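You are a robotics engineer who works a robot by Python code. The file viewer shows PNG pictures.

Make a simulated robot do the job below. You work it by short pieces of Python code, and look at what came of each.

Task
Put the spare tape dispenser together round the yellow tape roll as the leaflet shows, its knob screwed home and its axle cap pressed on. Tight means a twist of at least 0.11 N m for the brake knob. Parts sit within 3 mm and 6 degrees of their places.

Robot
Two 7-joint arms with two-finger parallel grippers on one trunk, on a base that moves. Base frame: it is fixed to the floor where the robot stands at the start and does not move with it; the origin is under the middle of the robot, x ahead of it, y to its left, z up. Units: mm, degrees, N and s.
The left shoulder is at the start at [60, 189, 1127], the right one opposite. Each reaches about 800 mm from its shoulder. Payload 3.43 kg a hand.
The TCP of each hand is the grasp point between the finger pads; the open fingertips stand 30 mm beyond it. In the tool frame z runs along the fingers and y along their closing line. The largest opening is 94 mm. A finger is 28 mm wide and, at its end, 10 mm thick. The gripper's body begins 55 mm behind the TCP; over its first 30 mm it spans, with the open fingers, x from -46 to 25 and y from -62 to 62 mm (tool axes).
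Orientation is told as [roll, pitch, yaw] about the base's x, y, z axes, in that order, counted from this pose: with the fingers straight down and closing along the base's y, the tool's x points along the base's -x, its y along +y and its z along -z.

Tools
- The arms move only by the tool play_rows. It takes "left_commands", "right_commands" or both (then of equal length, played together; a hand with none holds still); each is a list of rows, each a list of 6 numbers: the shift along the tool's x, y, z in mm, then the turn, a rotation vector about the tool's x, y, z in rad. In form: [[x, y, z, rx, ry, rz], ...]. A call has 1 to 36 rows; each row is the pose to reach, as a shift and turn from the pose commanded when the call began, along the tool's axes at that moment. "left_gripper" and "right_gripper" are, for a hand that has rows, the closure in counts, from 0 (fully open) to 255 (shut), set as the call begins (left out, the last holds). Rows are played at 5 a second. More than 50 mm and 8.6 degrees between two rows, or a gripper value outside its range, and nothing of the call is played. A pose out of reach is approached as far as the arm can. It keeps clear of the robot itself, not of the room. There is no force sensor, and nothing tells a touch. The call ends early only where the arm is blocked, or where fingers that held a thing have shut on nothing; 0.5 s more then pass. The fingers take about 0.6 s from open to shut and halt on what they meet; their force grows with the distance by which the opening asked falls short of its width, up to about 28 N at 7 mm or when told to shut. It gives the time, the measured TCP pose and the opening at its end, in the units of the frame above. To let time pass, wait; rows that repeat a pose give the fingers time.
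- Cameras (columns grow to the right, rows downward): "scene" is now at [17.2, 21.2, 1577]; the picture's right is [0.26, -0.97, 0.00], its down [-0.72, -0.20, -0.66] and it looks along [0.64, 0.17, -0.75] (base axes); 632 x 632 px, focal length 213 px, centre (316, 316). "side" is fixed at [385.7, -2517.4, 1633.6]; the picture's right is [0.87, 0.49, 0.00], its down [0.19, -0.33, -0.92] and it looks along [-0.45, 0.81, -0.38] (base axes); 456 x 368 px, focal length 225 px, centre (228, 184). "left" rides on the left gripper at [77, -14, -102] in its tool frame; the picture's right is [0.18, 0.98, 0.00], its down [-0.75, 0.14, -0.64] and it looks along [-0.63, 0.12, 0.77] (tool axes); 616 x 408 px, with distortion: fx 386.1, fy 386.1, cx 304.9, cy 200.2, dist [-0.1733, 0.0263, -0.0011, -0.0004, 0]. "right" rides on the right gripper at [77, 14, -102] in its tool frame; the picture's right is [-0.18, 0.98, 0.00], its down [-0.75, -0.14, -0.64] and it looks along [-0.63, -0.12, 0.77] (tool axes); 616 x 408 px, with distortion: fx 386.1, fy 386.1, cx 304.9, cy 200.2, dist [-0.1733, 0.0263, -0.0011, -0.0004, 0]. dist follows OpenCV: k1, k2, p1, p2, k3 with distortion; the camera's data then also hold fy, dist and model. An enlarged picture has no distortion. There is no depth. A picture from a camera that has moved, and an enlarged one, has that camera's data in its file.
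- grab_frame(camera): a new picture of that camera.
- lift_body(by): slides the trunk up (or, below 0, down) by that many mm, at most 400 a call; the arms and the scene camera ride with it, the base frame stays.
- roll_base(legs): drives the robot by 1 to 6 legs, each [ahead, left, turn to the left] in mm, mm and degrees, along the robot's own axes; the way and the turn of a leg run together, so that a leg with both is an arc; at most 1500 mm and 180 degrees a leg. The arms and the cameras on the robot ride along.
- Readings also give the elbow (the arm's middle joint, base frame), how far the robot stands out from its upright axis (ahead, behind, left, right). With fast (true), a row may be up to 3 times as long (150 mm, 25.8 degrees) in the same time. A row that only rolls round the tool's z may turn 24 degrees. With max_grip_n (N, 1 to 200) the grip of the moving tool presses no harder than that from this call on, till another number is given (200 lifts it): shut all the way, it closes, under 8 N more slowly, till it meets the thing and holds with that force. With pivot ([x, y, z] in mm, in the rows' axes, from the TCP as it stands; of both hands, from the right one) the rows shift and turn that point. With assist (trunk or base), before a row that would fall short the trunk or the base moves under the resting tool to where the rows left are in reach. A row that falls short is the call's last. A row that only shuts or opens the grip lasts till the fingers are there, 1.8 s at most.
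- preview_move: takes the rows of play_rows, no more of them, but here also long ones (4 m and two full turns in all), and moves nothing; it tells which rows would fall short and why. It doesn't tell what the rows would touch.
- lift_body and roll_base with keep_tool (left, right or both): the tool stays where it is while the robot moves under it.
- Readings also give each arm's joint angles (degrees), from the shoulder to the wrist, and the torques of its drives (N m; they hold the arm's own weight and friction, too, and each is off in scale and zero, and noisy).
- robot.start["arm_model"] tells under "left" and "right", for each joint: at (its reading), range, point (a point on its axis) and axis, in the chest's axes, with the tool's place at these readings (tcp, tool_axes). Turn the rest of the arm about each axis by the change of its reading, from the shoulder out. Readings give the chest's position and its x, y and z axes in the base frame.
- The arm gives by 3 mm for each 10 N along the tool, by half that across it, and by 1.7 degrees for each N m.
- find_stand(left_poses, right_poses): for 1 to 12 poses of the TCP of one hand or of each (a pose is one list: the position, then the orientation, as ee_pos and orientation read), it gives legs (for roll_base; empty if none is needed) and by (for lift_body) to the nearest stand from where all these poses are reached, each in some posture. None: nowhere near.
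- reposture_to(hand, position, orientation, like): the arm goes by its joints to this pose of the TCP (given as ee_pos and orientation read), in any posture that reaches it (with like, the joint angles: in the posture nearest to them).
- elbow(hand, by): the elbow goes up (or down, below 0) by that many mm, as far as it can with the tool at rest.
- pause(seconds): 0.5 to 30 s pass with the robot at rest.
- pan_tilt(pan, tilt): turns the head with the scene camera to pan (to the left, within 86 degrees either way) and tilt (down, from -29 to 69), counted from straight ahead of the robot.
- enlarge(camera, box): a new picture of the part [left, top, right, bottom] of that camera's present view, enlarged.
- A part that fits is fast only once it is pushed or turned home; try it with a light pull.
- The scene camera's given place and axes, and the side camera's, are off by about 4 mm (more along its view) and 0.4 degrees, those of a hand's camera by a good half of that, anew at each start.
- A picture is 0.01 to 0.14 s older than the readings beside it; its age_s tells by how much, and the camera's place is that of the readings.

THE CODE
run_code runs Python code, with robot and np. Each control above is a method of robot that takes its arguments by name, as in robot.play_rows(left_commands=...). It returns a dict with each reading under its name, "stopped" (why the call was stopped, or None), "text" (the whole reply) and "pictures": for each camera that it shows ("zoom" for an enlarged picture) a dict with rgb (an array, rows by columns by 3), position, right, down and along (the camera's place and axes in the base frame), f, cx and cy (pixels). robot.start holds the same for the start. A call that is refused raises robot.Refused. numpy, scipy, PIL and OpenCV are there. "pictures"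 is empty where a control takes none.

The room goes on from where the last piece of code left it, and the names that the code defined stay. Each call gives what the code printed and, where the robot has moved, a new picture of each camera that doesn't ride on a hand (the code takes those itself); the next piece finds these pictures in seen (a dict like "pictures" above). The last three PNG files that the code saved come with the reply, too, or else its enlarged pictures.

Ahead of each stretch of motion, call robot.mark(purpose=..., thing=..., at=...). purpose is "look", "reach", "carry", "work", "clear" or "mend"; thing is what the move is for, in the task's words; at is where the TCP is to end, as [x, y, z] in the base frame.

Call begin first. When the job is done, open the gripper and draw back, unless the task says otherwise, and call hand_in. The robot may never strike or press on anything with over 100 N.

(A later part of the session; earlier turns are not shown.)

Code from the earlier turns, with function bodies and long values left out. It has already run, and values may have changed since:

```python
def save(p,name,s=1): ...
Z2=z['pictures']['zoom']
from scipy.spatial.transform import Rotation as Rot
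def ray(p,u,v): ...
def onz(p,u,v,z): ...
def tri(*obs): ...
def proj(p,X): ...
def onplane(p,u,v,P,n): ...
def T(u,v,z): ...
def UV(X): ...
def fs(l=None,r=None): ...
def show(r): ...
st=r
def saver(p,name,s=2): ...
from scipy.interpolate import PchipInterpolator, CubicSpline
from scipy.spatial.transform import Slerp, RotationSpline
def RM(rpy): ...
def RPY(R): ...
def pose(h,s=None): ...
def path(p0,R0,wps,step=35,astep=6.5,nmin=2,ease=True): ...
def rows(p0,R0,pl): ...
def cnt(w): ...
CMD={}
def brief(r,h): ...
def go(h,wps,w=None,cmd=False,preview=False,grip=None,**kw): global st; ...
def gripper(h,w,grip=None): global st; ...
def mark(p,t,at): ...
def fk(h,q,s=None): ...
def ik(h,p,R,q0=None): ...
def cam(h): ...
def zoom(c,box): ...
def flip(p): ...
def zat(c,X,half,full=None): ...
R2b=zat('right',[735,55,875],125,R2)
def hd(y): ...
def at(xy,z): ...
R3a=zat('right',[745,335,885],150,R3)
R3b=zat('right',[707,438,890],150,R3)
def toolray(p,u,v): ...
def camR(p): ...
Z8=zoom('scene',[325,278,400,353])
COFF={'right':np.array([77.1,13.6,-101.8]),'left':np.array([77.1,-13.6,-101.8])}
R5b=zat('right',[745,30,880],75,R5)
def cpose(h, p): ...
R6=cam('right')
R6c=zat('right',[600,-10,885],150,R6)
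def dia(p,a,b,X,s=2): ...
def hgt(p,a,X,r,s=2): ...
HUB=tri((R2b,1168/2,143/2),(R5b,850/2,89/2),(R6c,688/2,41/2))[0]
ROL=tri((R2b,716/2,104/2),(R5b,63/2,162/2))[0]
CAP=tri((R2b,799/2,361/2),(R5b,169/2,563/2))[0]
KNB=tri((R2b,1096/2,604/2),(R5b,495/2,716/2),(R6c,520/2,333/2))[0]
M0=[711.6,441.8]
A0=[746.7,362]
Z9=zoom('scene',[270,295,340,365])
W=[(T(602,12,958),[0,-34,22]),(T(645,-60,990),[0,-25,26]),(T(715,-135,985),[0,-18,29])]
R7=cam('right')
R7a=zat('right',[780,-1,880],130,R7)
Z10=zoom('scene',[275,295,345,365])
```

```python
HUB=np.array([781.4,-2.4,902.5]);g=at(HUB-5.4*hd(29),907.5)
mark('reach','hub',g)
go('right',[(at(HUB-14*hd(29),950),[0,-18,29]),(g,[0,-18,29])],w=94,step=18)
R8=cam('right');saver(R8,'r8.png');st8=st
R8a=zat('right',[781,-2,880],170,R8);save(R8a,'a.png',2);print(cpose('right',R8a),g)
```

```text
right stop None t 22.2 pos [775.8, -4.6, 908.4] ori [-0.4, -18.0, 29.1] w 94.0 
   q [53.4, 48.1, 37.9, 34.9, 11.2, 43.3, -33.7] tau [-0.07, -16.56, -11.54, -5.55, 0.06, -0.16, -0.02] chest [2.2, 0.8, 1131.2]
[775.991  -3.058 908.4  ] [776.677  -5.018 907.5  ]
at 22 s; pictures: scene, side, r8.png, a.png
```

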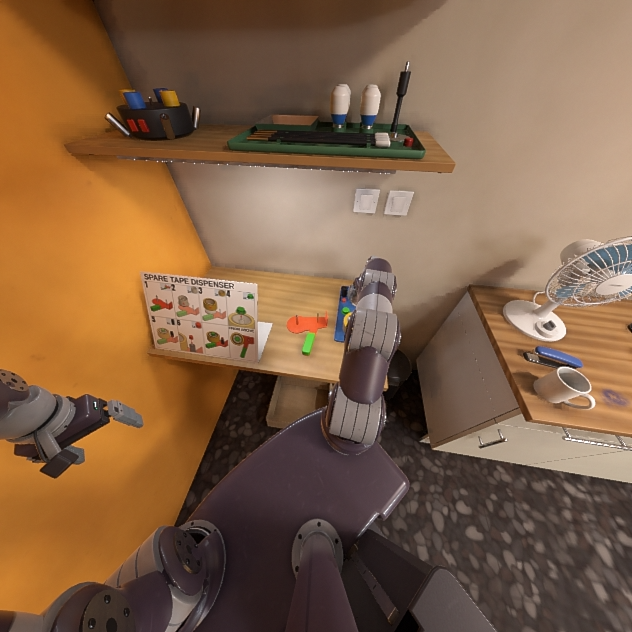

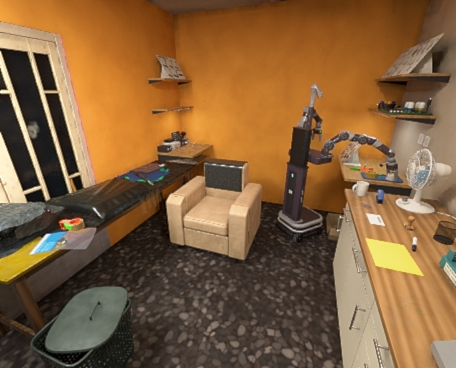

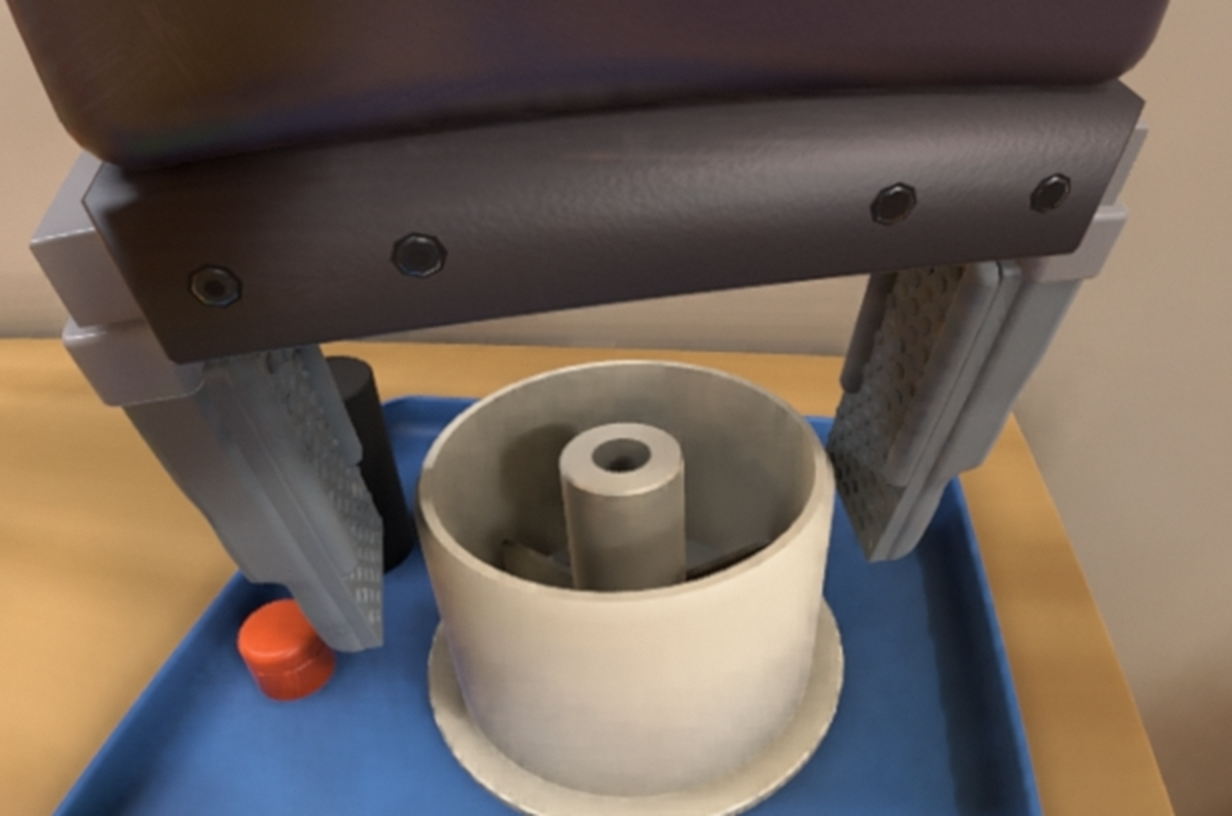

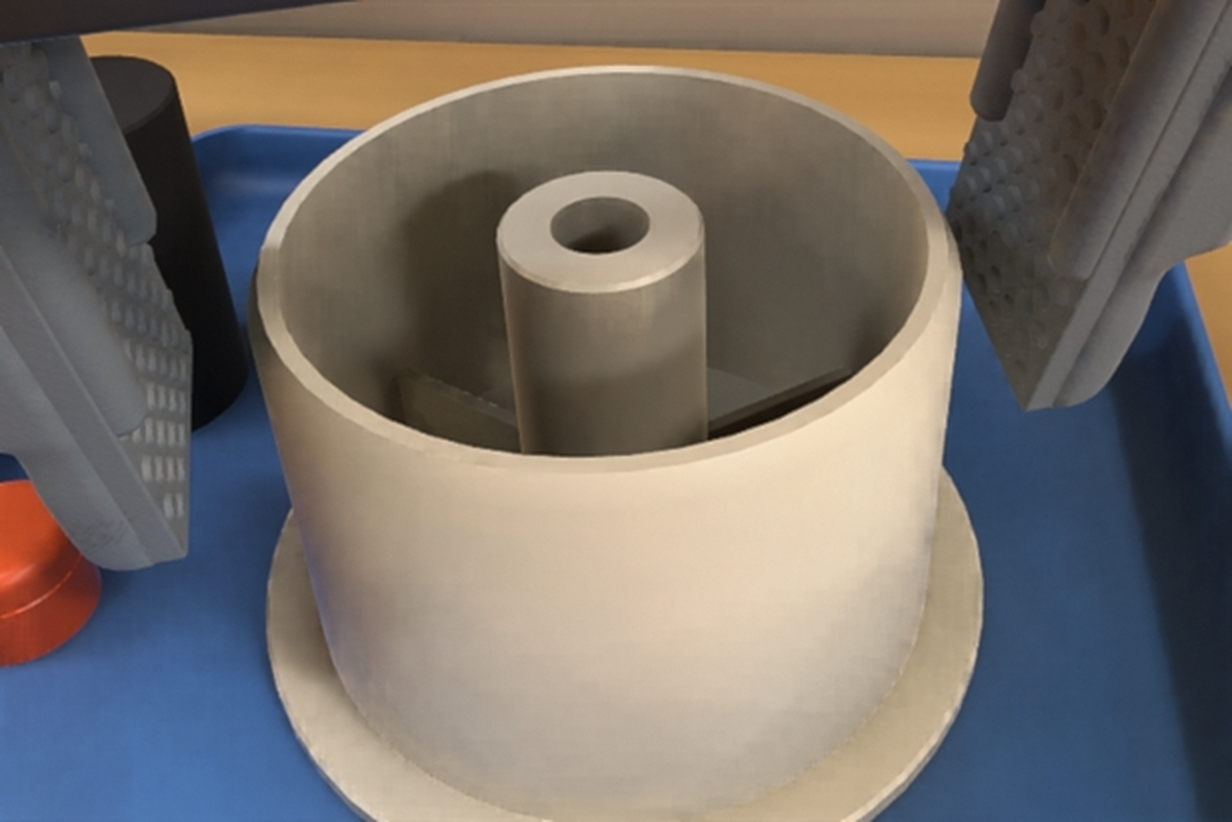

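```python
gripper('right',0)
R9=cam('right');st9=st
R9a=zat('right',[781,-2,880],170,R9);save(R9a,'a.png',2);print(cpose('right',R9a))
def path(p0,R0,wps,step=35,astep=6.5,nmin=2,ease=True):
    P=np.array([p0]+[np.array(w[0],float) for w in wps]); Rs=Rot.from_matrix([R0]+[w[1] if np.ndim(w[1])==2 else RM(w[1]) for w in wps])
    d=[max(np.linalg.norm(P[i+1]-P[i])/step,np.degrees((Rs[i].inv()*Rs[i+1]).magnitude())/astep,0.05) for i in range(len(wps))]
    s=np.r_[0,np.cumsum(d)]; L=s[-1]
    n=max(nmin,int(np.ceil(L+(1.6 if ease and L>.4 else 0))))
    w=np.ones(n)
    if ease and n>=3:
        w[0]=.5;w[-1]=.3
        if n>=4:w[-2]=.65
    t=np.clip(np.cumsum(w)/w.sum()*L,0,L)
    return list(zip(PchipInterpolator(s,P)(t),Slerp(s,Rs)(t).as_matrix()))
def go2(wl,wr,gl=None,gr=None,preview=False,**kw):
    global st
    W={'left':wl,'right':wr};n=max(len(path(*pose(h),W[h],**kw)) for h in W);a={};pl={}
    for h in W:
        pl[h]=path(*pose(h),W[h],nmin=n,**kw);a[h+'_commands']=rows(*pose(h),pl[h])
    if preview:
        r=robot.preview_move(**a);print(n,r['text']);return pl
    if gl is not None:a['left_gripper']=cnt(gl)
    if gr is not None:a['right_gripper']=cnt(gr)
    r=robot.play_rows(**a);st=r
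    for h in W: CMD[h]=pl[h][-1];brief(r,h)
    return r
MAIN=np.array([555.5,222.8,0])
WL=[(T(234,293,1050),[0,-20,29]),(T(344,150,990),[0,-38,8]),(T(420,71,918),[0,-45,4.7])]
WR=[(at(HUB-8*hd(29),950),[0,-18,29.5]),(T(700,-30,990),[0,-18,50]),(at(MAIN-5.4*hd(84),979),[0,-18,84])]
pl=go2(WL,WR,preview=True)
for h in pl:
    q=None
    for p,R in pl[h][::2]+[pl[h][-1]]:
        q,e=ik(h,p,R,q);print(h,UV(p).round(),q,e)
```

```text
right stop None t 23.3 pos [775.6, -4.4, 908.8] ori [-0.4, -18.0, 29.1] w 73.2 
   q [53.3, 48.1, 37.8, 34.9, 11.2, 43.3, -33.7] tau [-0.25, -16.45, -10.93, -5.18, 0.08, -0.33, -0.01] chest [2.1, 0.8, 1131.3]
[775.791  -2.858 908.9  ]
17 every row is in reach
left [  79.  401. 1099.] [  6.4  -9.9  23.  113.1   0.7  52.5  -8.9] 0.0
left [ 139.  366. 1083.] [ -5.8 -10.8  25.7 114.8   2.8  42.4  -6.9] 0.0
left [ 193.  328. 1065.] [-17.6 -10.   28.9 115.2   2.8  31.3  -4.1] 0.0
left [ 242.  285. 1047.] [-28.2  -7.7  32.4 114.1   0.7  20.   -0.5] 0.0
left [ 284.  234. 1027.] [-37.7  -4.7  36.3 112.2  -1.    8.4   3.1] 0.0
left [ 322.  179. 1005.] [-46.6   6.   31.2 114.1  13.5  -5.7 -10.5] 0.0
left [361. 131. 977.] [-53.4  14.3  34.  106.6  12.1 -14.7  -7.9] 0.0
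left [401.  89. 939.] [-58.7  26.1  34.   96.7  16.4 -20.6  -9.2] 0.0
left [420.  71. 918.] [-60.6  32.3  33.6  91.2  17.5 -22.8  -9.4] 0.0
left [420.  71. 918.] [-60.6  32.3  33.6  91.2  17.5 -22.8  -9.4] 0.0
right [ 765. -127.  923.] [ 53.5  46.3  37.9  35.7  11.1  44.4 -33.8] 0.0
right [ 761. -124.  959.] [ 53.7  41.9  37.5  37.2  12.   48.3 -37.1] 0.0
right [738. -88. 979.] [ 50.8  33.2  42.   42.9  13.8  47.8 -43.2] 0.0
right [707. -41. 989.] [ 46.1  24.4  47.   49.5  15.4  45.8 -47.8] 0.0
right [681.  -2. 990.] [ 42.1  19.   50.5  53.7  17.2  44.5 -53.3] 0.0
right [654.  35. 989.] [ 37.8  14.7  53.3  57.1  18.7  43.6 -58.4] 0.0
right [625.  72. 987.] [ 33.   11.4  55.7  59.8  20.1  42.9 -62.9] 0.0
right [596. 110. 982.] [ 27.8   9.   57.7  61.8  21.2  42.1 -66.8] 0.0
right [582. 128. 979.] [ 25.1   8.3  58.5  62.4  21.8  41.8 -68.6] 0.0
right [582. 128. 979.] [ 25.1   8.3  58.5  62.4  21.8  41.8 -68.6] 0.0
at 23 s; pictures: scene, side, a.png
```

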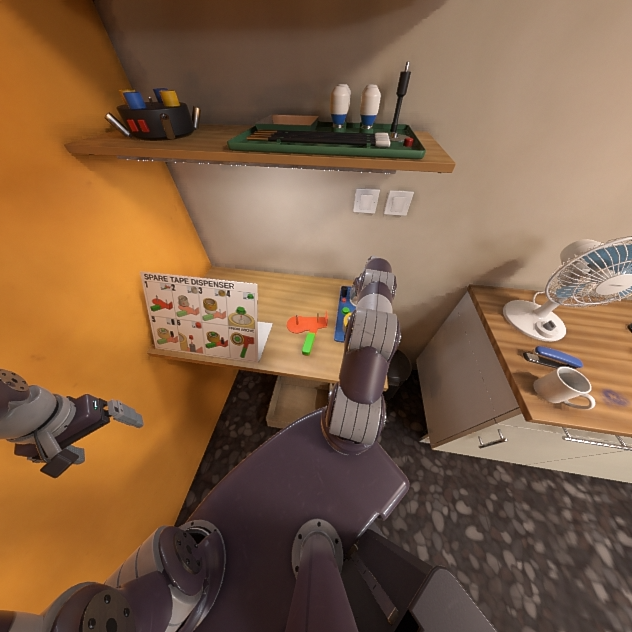

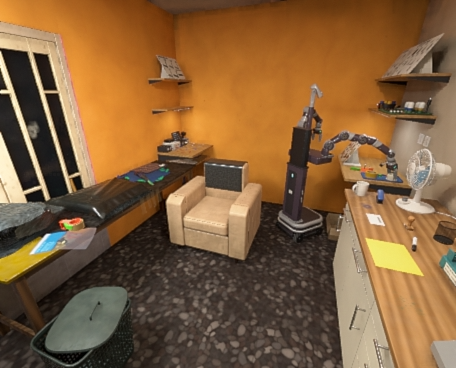

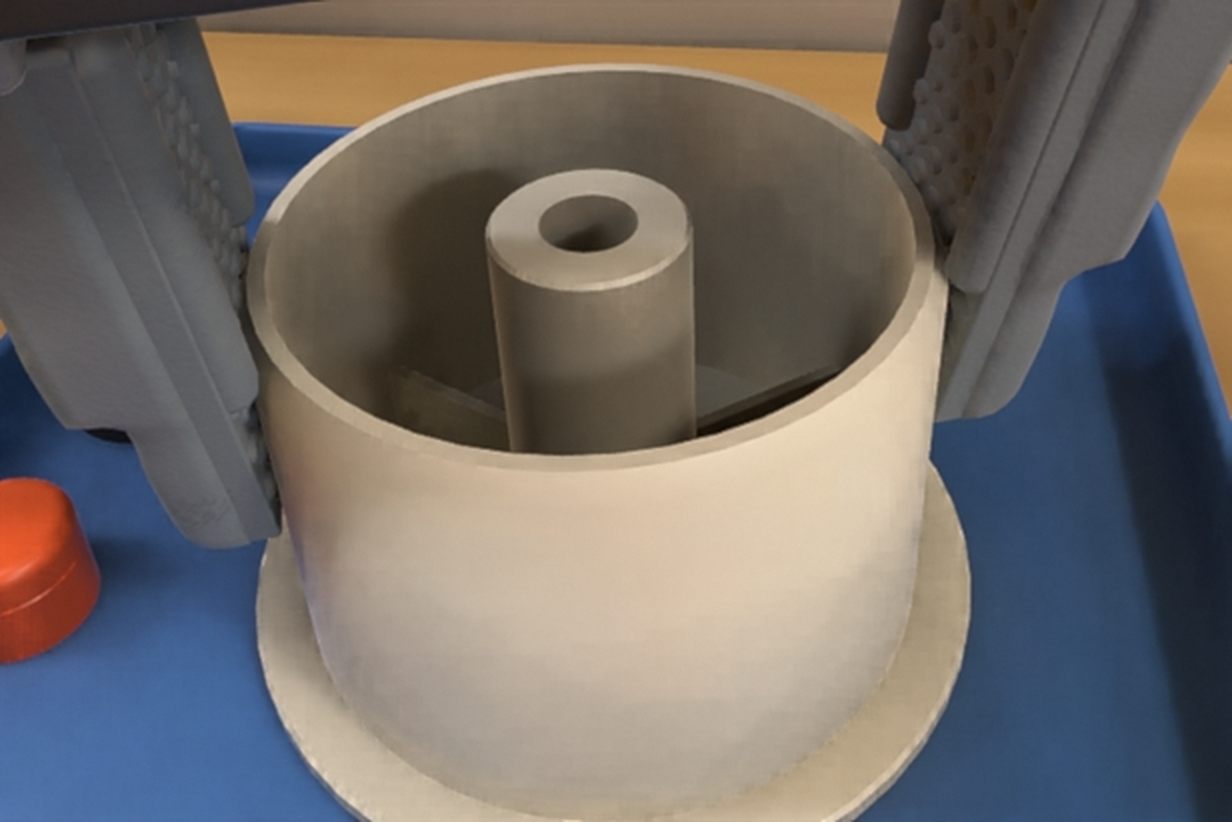

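```python
WL=[(T(234,293,1050),[0,-20,29]),(T(340,150,990),[0,-38,7]),(T(410,72,922),[0,-45,4.7])]
WR=[(at(HUB-8*hd(29),950),[-.3,-18,29]),(T(700,-30,990),[-.3,-18,29]),(at(MAIN-6*hd(29),979),[-.3,-18,29])]
pl=go2(WL+[WL[-1]],WR+[(at(MAIN-6*hd(29),908),[-.3,-18,29])],preview=True)
def intool(p,X,h='right'):
    t,R=p['tcp'];return R.T@(np.array(X)-cpose(h,p))
X=onz(R9a,588/2,223/2,902.5);print(X,X-cpose('right',R9a),intool(R9a,X))
print(tri((R7a,622/2,262/2),(R8a,600/2,225/2),(R2b,1168/2,143/2),(R5b,850/2,89/2)))
```

```text
17 every row is in reach
[781.796  -0.1   902.5  ] [ 6.005  2.759 -6.4  ] [-4.288 -0.453  8.126]
(array([780.9,  -1.9, 903.1]), [0.8, 0.3, 0.7, 0.8])
at 23 s; pictures: scene, side
```

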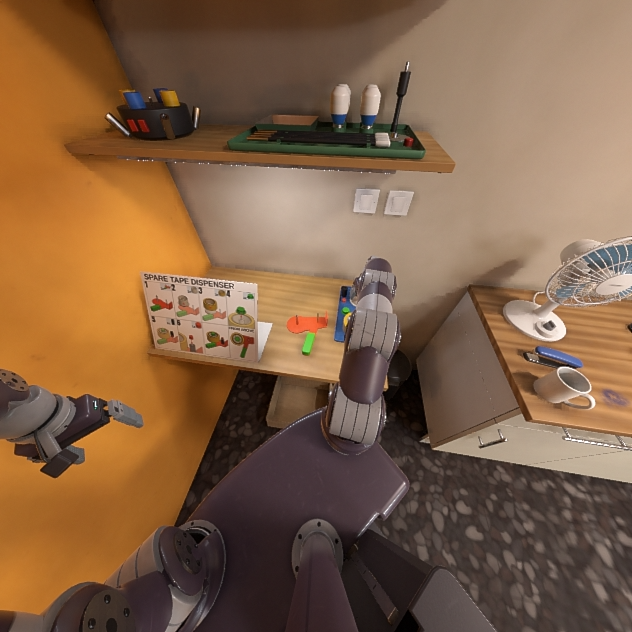

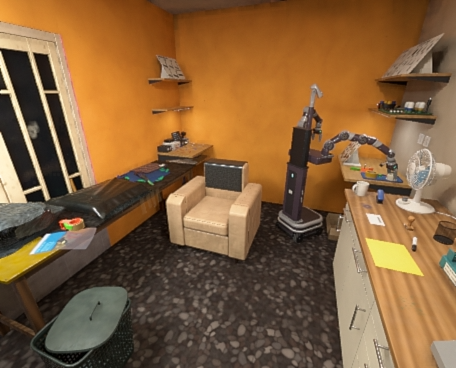

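```python
WR=[(at(HUB-8*hd(29),950),[-.3,-18,29]),(T(710,-40,988),[-.3,-18,29]),(T(605,58,986),[-.3,-18,29])]
mark('carry','hub',WR[-1][0])
go2(WL,WR);st10=st
R10=cam('right');saver(R10,'r.png')
L10=cam('left');saver(L10,'l.png')
```

```text
left stop stopped in row 5 (right hand): the held thing left the tool; the commanded pose is now the measured one t 24.6 pos [110.4, 368.1, 1073.5] ori [-1.2, -11.5, 40.9] w 94.1 
   q [-12.2, -10.8, 27.1, 115.5, 2.9, 36.7, -4.9] tau [-0.96, -5.92, -7.74, -5.13, 0.1, -0.34, 0.02] chest [2.1, 0.8, 1131.2]
right stop stopped in row 5 (right hand): the held thing left the tool; the commanded pose is now the measured one t 24.6 pos [767.9, 2.4, 963.7] ori [-0.2, -18.3, 29.0] w 0.0 
   q [52.7, 39.4, 38.5, 39.4, 10.7, 46.5, -32.0] tau [0.36, -16.41, -11.54, -5.6, 0.12, -0.23, -0.07] chest [2.1, 0.8, 1131.2]
at 25 s; pictures: scene, side, r.png, l.png
```

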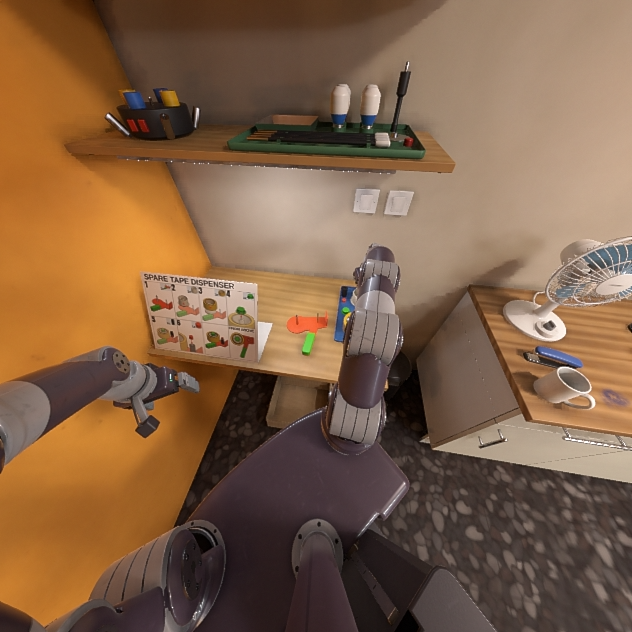

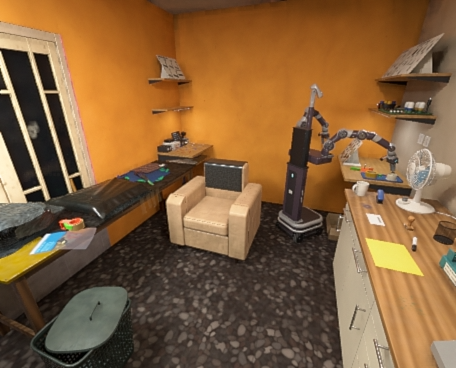

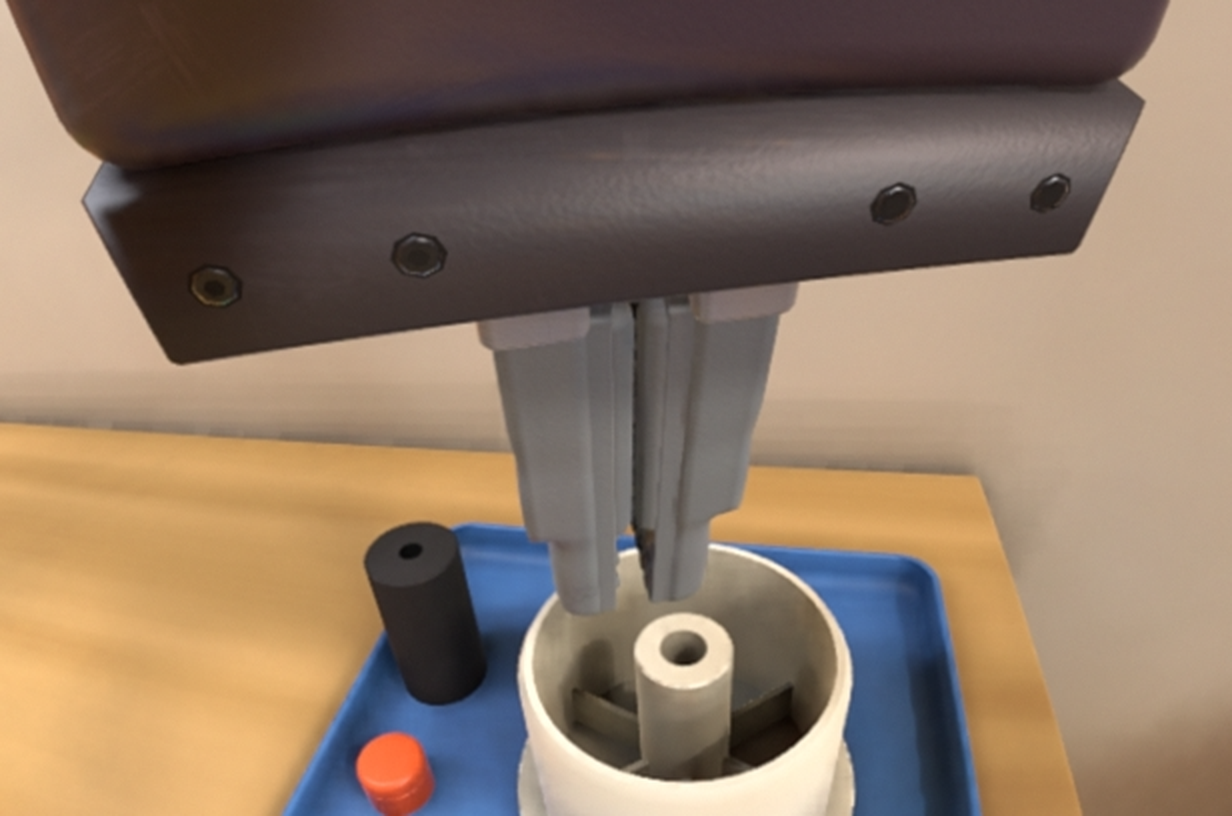

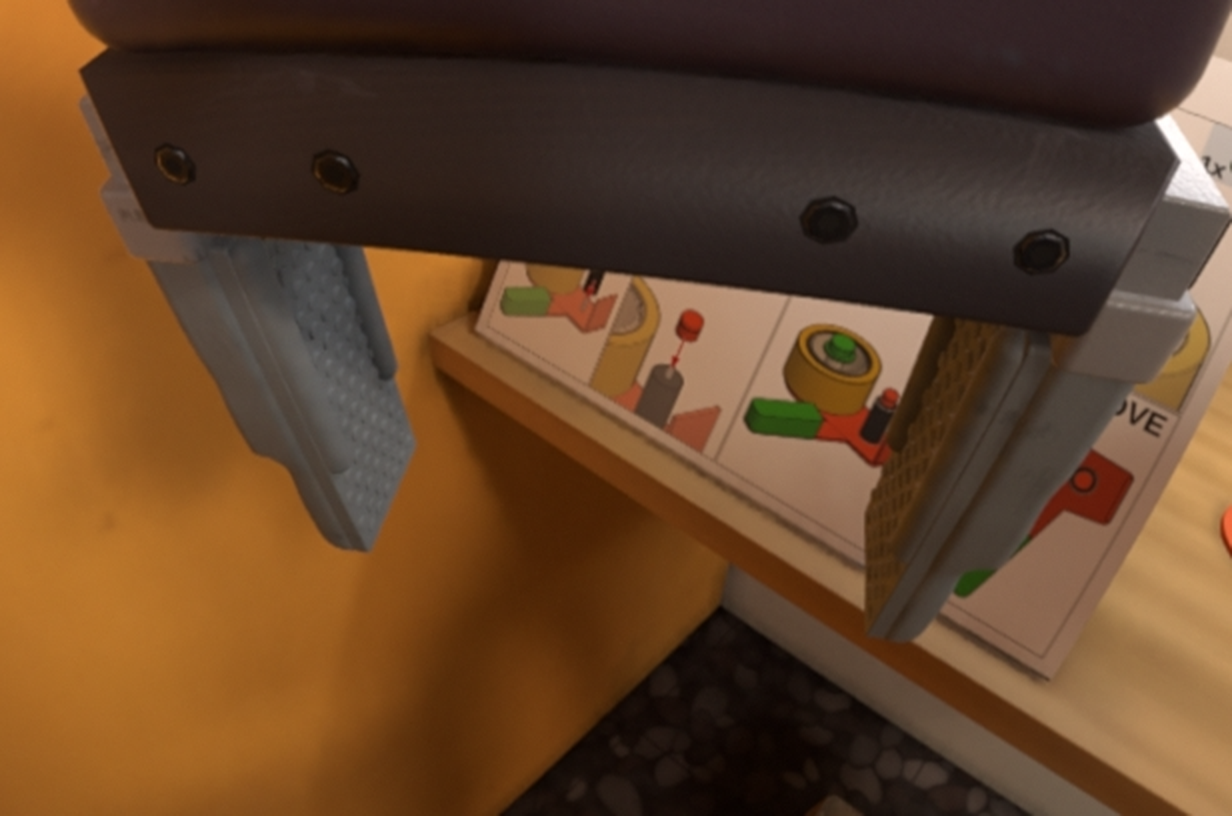

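```python
print(st['text'])
R10=cam('right')
R10a=zat('right',[781,-2,900],130,R10);save(R10a,'a.png',2)
p,R=pose('right')
R10b=zat('right',p+R@[10,0,5],110,R10);save(R10b,'b.png',2)
print('hub',onz(R10,616-682/2,408-648/2,902.5),'roller',onz(R10,616-411/2,408-551/2,902.5))
for u,v in [(281,532),(940,420)]:
    o,d=toolray(R9a,u/2,v/2);o=COFF['right'];print(o+d*(30-o[2])/d[2])
S6=zoom('side',[366,148,410,186]);save(S6,'s.png',2.5)
```

```text
time_s: 24.6
left_ee_pos: [110.4, 368.1, 1073.5]
left_orientation: [-1.2, -11.5, 40.9]
left_gripper_width: 94.1
left_joint angles: [-12.2, -10.8, 27.1, 115.5, 2.9, 36.7, -4.9]
left_joint torques: [-0.96, -5.92, -7.74, -5.13, 0.1, -0.34, 0.02]
left_elbow: [-87.4, 185.8, 1429.2]
right_ee_pos: [767.9, 2.4, 963.7]
right_orientation: [-0.2, -18.3, 29.0]
right_gripper_width: 0.0
right_joint angles: [52.7, 39.4, 38.5, 39.4, 10.7, 46.5, -32.0]
right_joint torques: [0.36, -16.41, -11.54, -5.6, 0.12, -0.23, -0.07]
right_elbow: [450.8, -41.0, 1253.8]
left joints allow a turn about the tool's z of: [160.0, -170.0]
right joints allow a turn about the tool's z of: [200.0, -140.0]
trunk travel left (down, up): [-703.0, 287.0]
robot x, y, heading: [0.2, -1.7, 55.9]
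stands out: [463.0, 247.0, 265.0, 679.0]
chest position: [2.1, 0.8, 1131.2]
chest axes: [[0.5621, 0.827, -0.0009], [-0.827, 0.5621, 0.0012], [0.0015, 0.0001, 1.0]]
head pan, tilt: [-37.9, 49.9]
stopped in row 5 (right hand): the held thing left the tool; the commanded pose is now the measured one
hub [779.882  -2.235 902.5  ] roller [791.505  75.135 902.5  ]
[14.038 36.497 30.   ]
[ 14.461 -37.49   30.   ]
at 25 s; pictures: a.png, b.png, s.png
```

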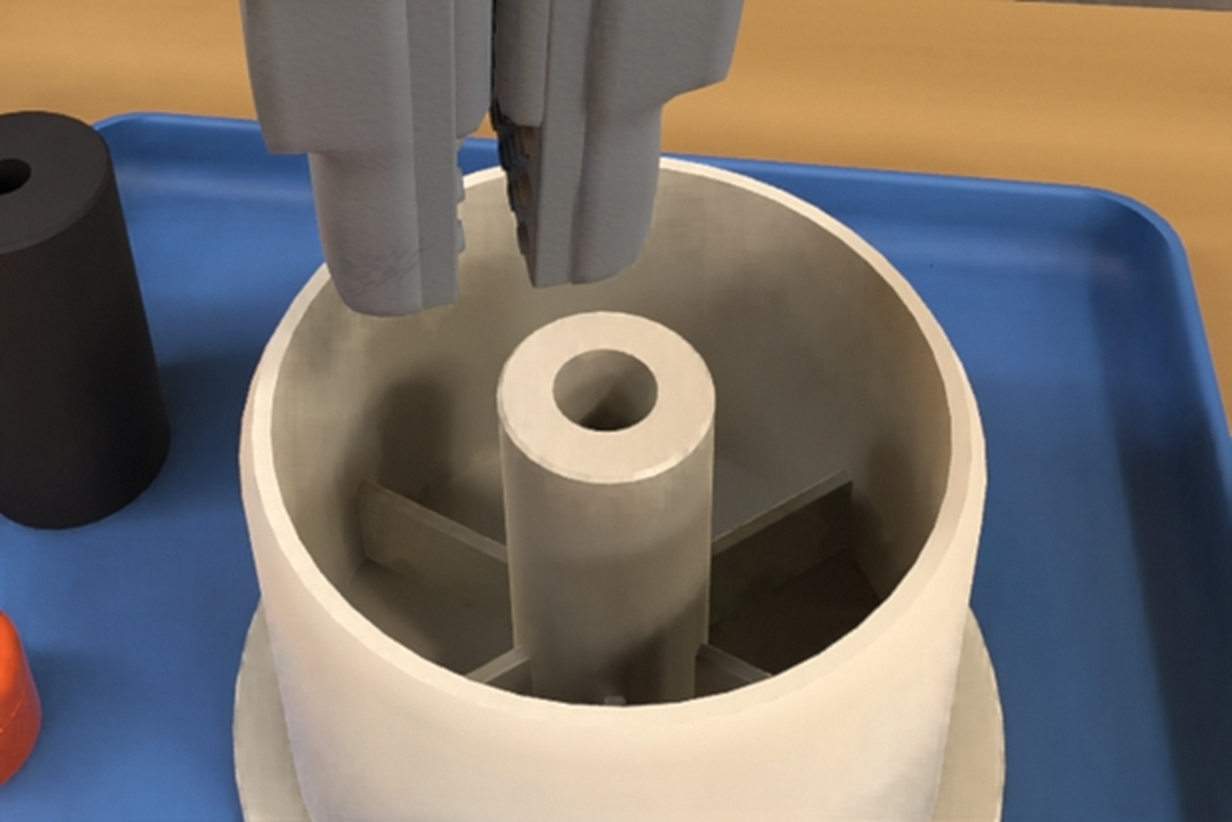

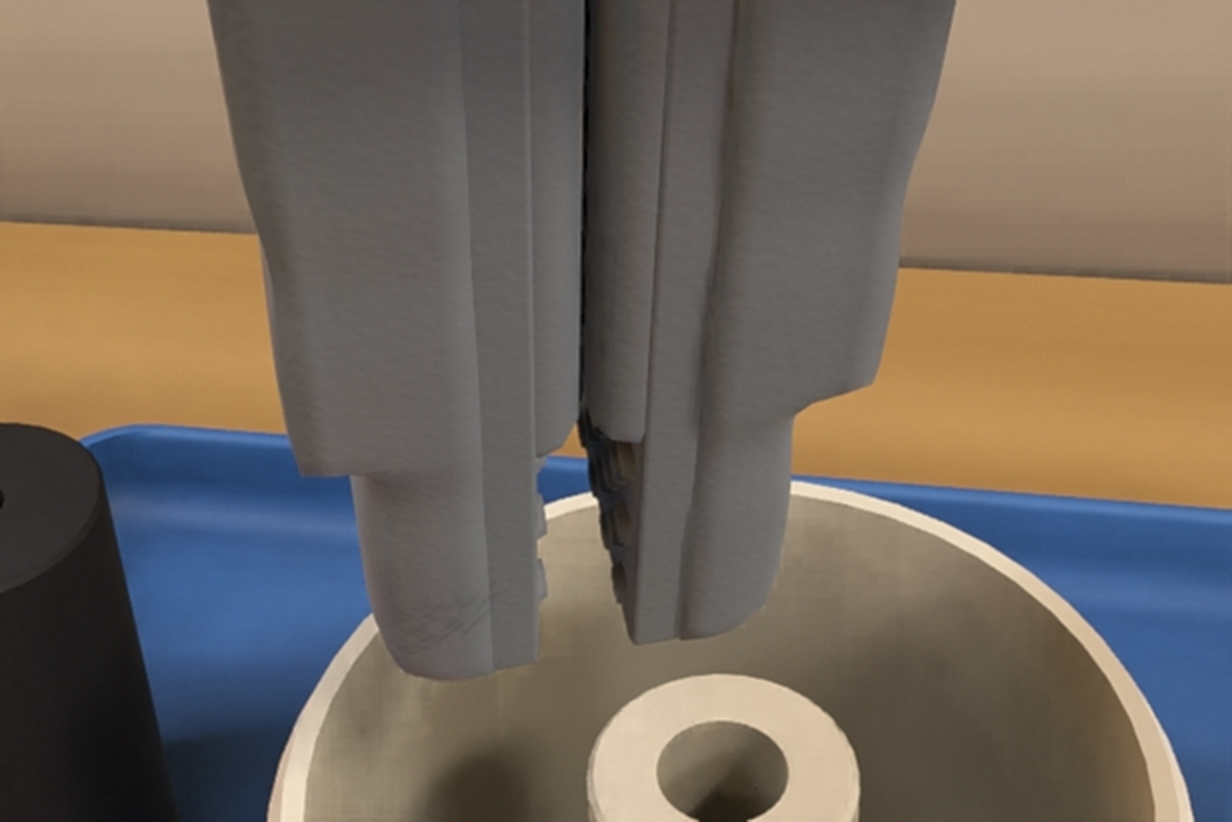

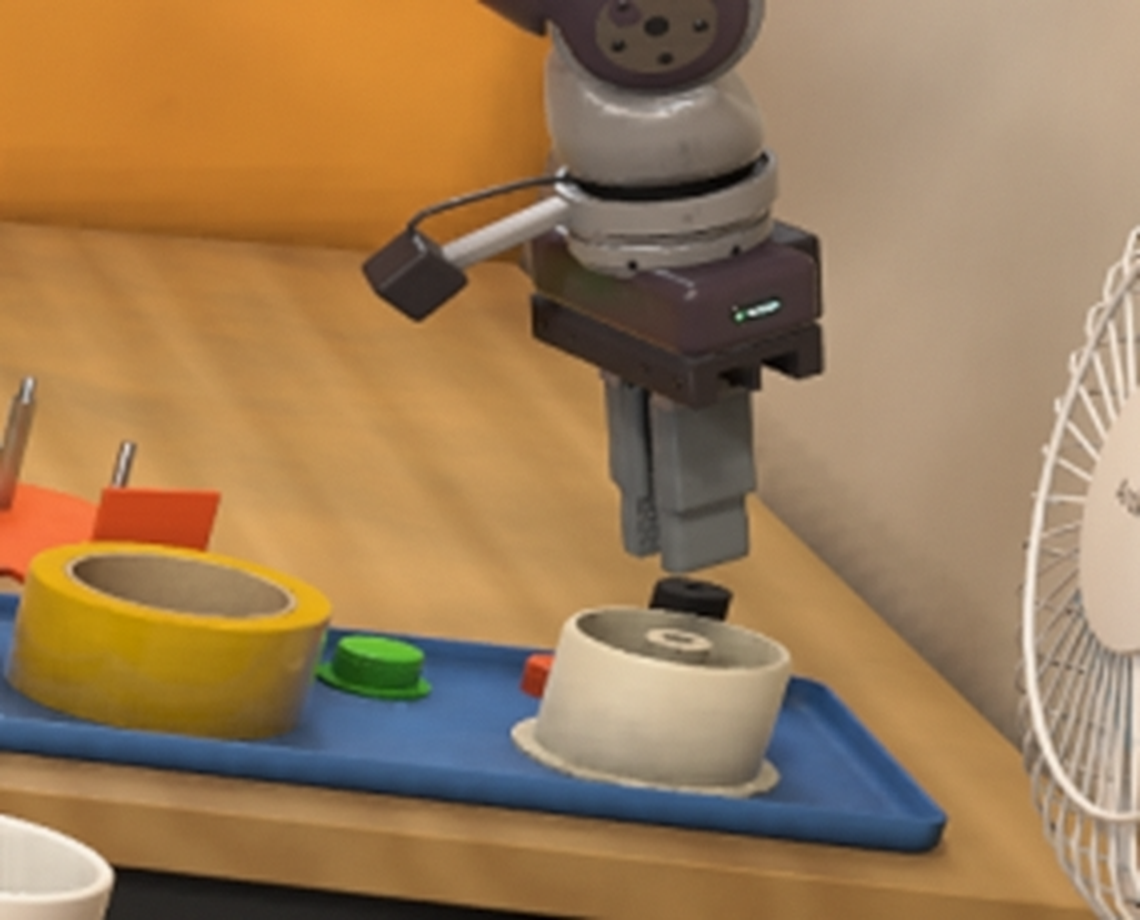

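```python
print(R10['age_s'],R10a['age_s'],R10b['age_s'])
HUB=onz(R10a,605/2,390/2,902.5);print(HUB)
g=at(HUB-3.5*hd(29),894)
mark('mend','hub',g)
go('right',[(at(HUB-8*hd(29),945),[0,-18,29]),(g,[0,-18,29])],w=94,step=9)
R11=cam('right');saver(R11,'r.png')
R11a=zat('right',[781,-2,880],190,R11);print(cpose('right',R11a),g)
```

```text
0.049 0.049 0.049
[779.995  -2.514 902.5  ]
right stop None t 27.5 pos [775.7, -4.8, 893.4] ori [0.0, -18.0, 28.9] w 94.1 
   q [53.4, 50.3, 37.0, 34.8, 11.9, 42.2, -34.3] tau [0.04, -16.98, -11.52, -5.59, 0.17, -0.21, -0.06] chest [2.4, 0.7, 1131.2]
[775.808  -2.866 893.908] [776.933  -4.211 894.   ]
at 28 s; pictures: scene, side, r.png
```

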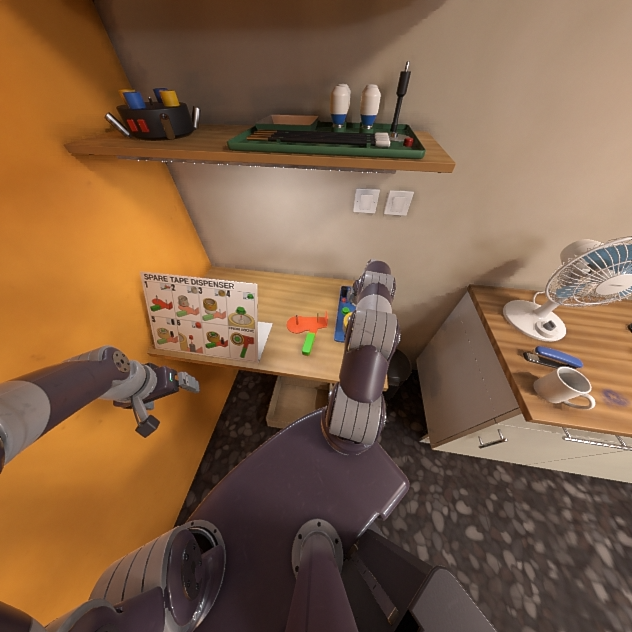

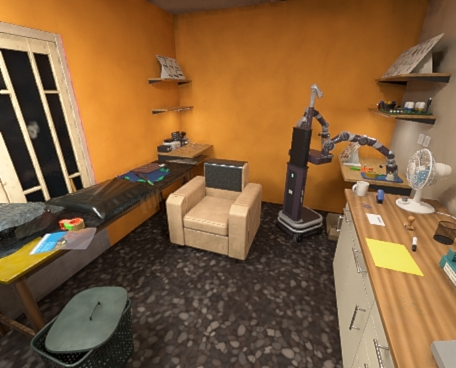

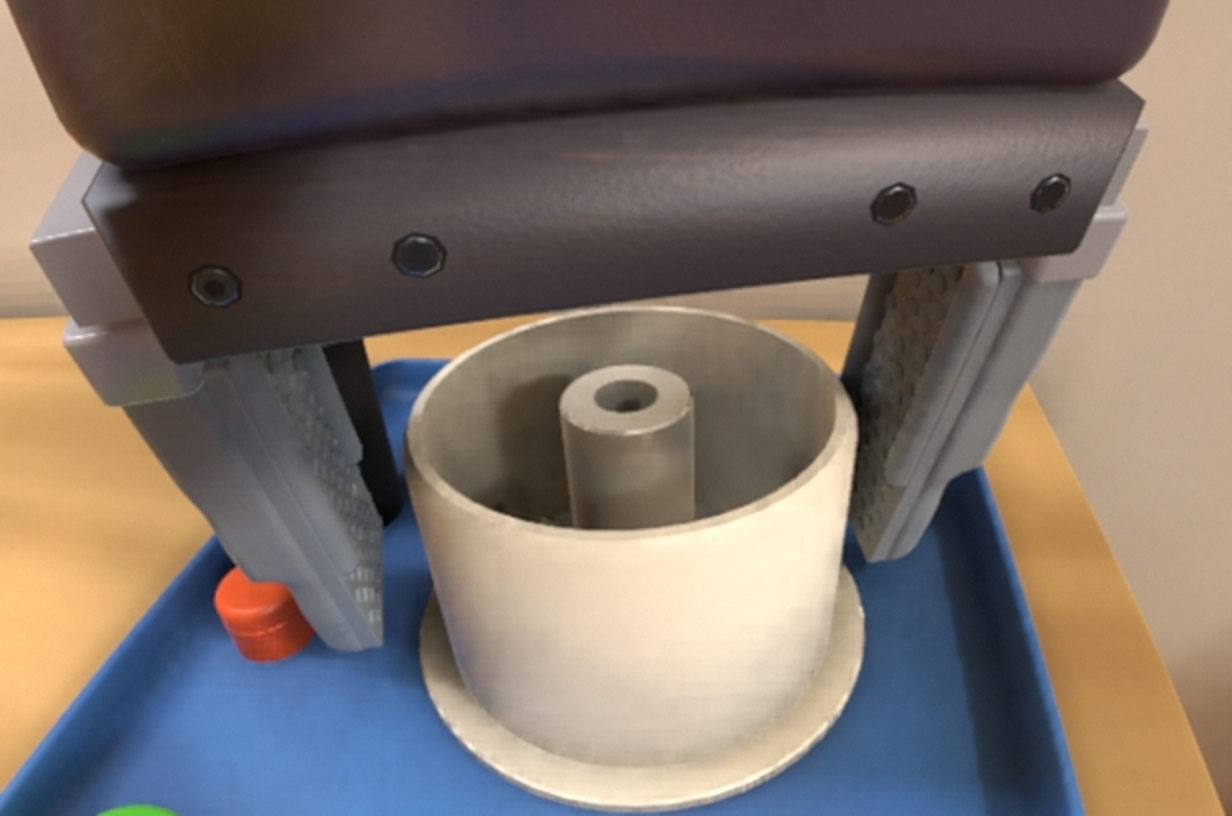

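```python
gripper('right',0)
R12=cam('right');st12=st
R12a=zat('right',[781,-2,880],190,R12);save(R12a,'a.png',2)
p,R=pose('right')
mark('carry','hub',p+[-2,0,40])
go('right',[(p+[-2,0,40],R)],w=0,step=10)
R13=cam('right');saver(R13,'r.png')
R13a=zat('right',[779,-2,920],190,R13);save(R13a,'b.png',2)
```

```text
right stop None t 28.4 pos [775.4, -4.6, 893.8] ori [0.2, -18.0, 28.8] w 76.7 
   q [53.4, 50.3, 36.9, 34.8, 11.9, 42.3, -34.2] tau [-0.44, -16.06, -11.03, -5.13, 0.15, -0.01, -0.06] chest [2.3, 0.6, 1131.3]
right stop None t 30.1 pos [774.6, -4.5, 933.7] ori [0.2, -17.9, 28.9] w 76.7 
   q [53.5, 45.2, 36.5, 37.3, 11.2, 45.5, -33.3] tau [-0.38, -17.46, -11.48, -5.41, 0.03, -0.3, 0.01] chest [1.2, -0.1, 1130.5]
at 30 s; pictures: scene, side, a.png, r.png, b.png
```

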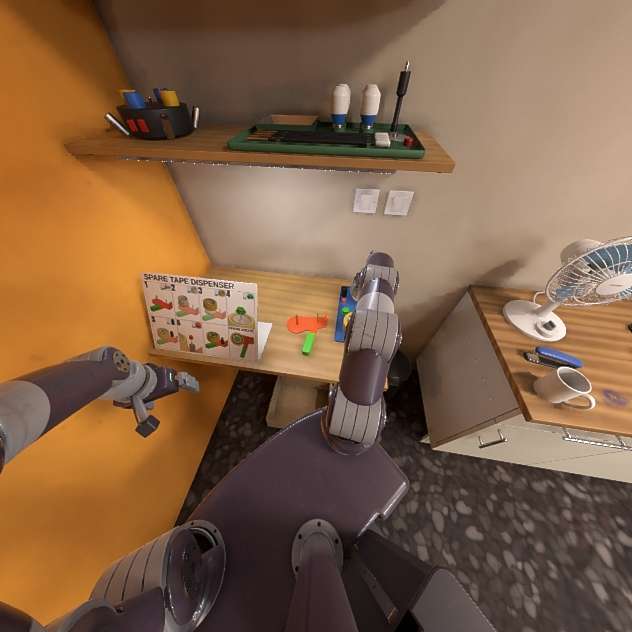

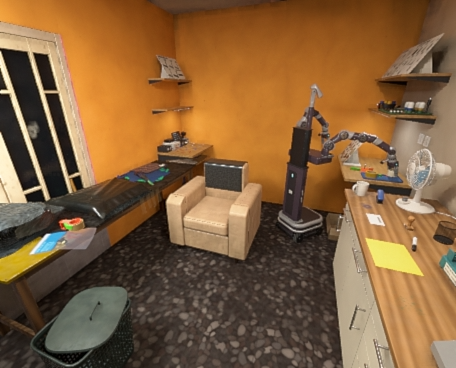

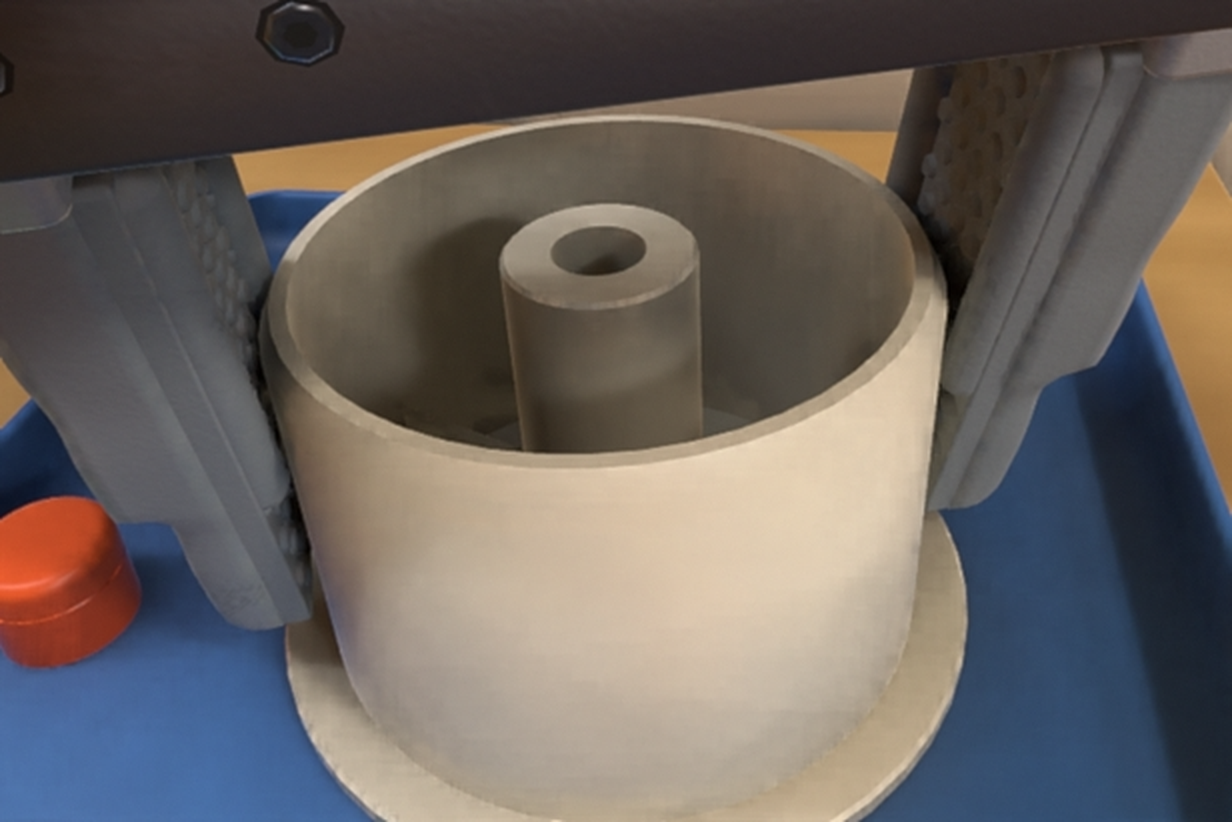

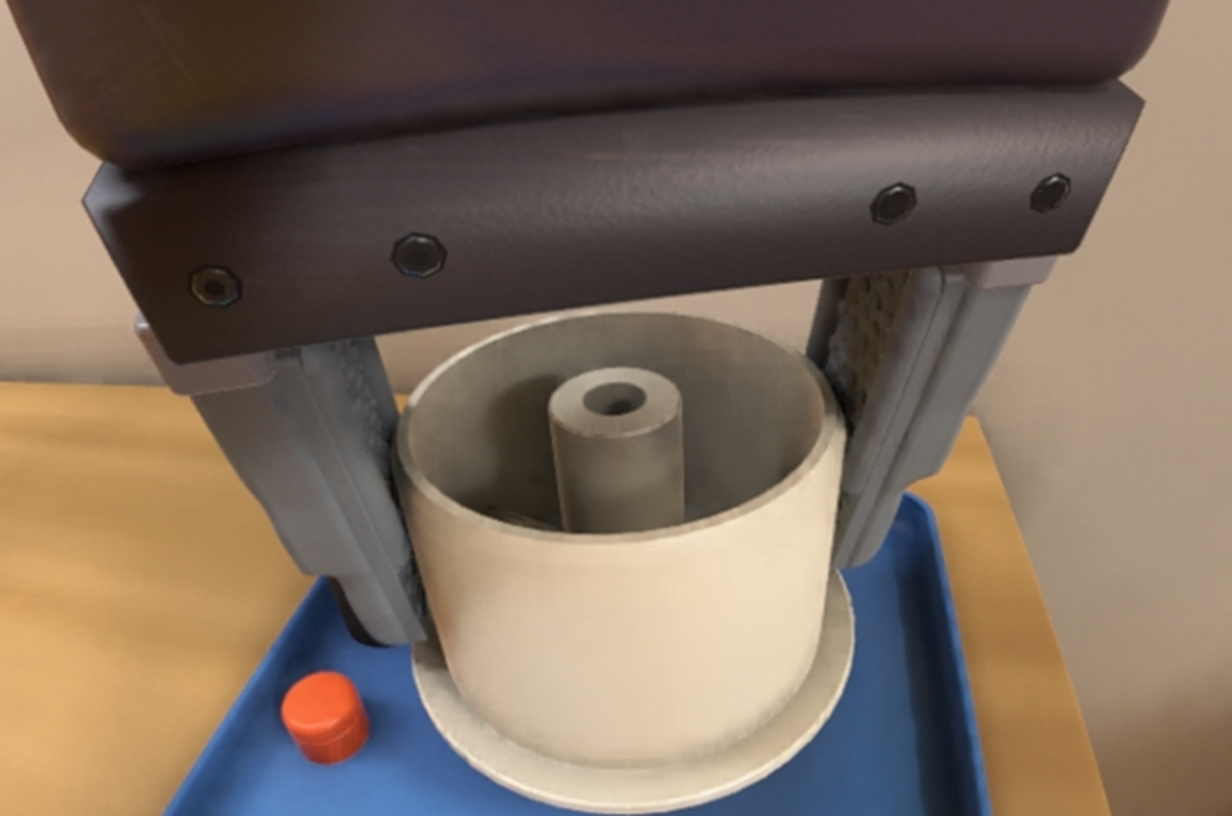

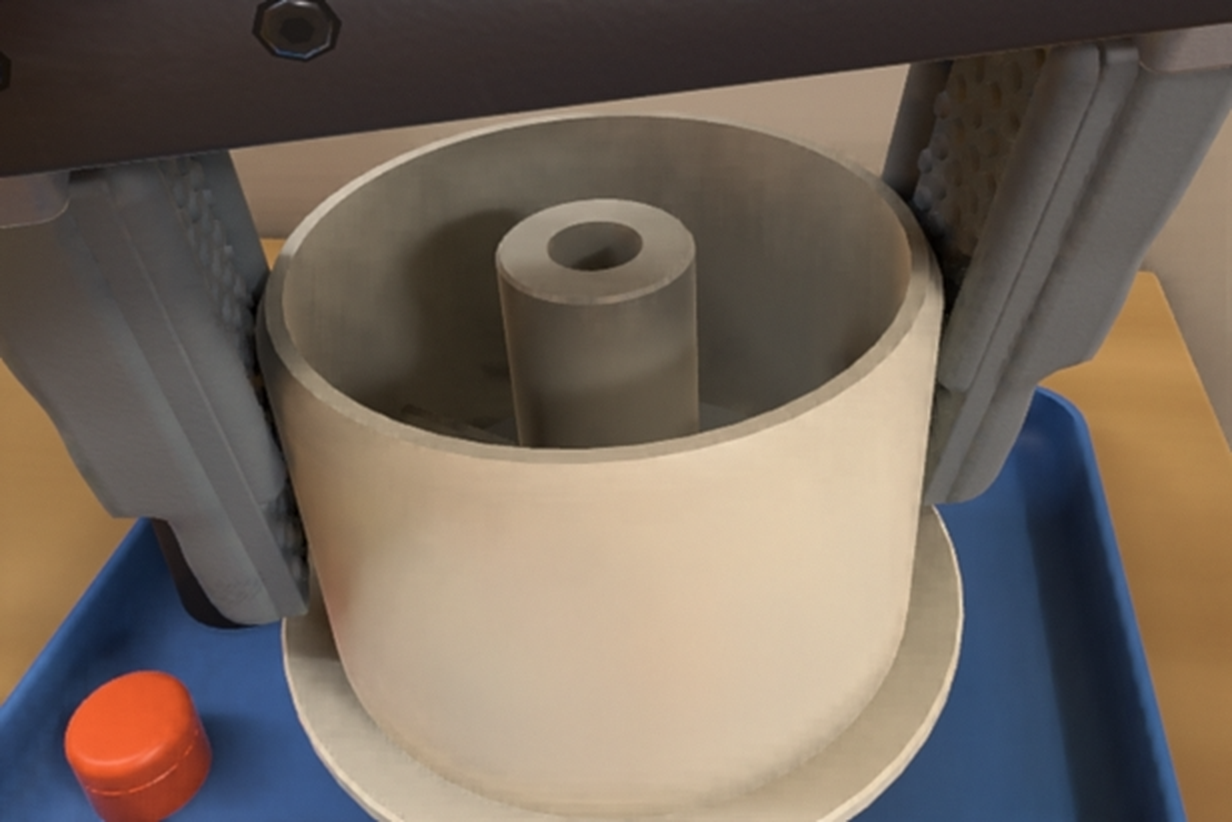

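```python
OH=[0.2,-18,29]
WR=[(T(755,-112,962),OH),(T(700,-30,973),OH),(T(605,58,972),OH)]
mark('carry','hub',WR[-1][0])
go2(WL,WR,gr=0,step=32);st14=st
R14=cam('right');saver(R14,'r.png')
L14=cam('left');saver(L14,'l.png')
```

```text
left stop None t 34.0 pos [393.1, 134.1, 923.1] ori [-0.1, -45.1, 4.8] w 94.1 
   q [-60.9, 25.2, 41.8, 88.9, 18.6, -21.8, -10.4] tau [-0.24, -13.03, -9.4, -3.97, -0.05, -0.81, 0.09] chest [2.0, 0.1, 1127.3]
right stop None t 34.0 pos [587.6, 153.0, 972.7] ori [0.2, -17.9, 28.9] w 76.7 
   q [28.3, 4.1, 56.7, 73.3, 1.1, 27.9, -2.3] tau [-0.19, -11.25, -10.8, -4.89, -0.05, -0.34, -0.01] chest [2.0, 0.1, 1127.3]
at 34 s; pictures: scene, side, r.png, l.png
```

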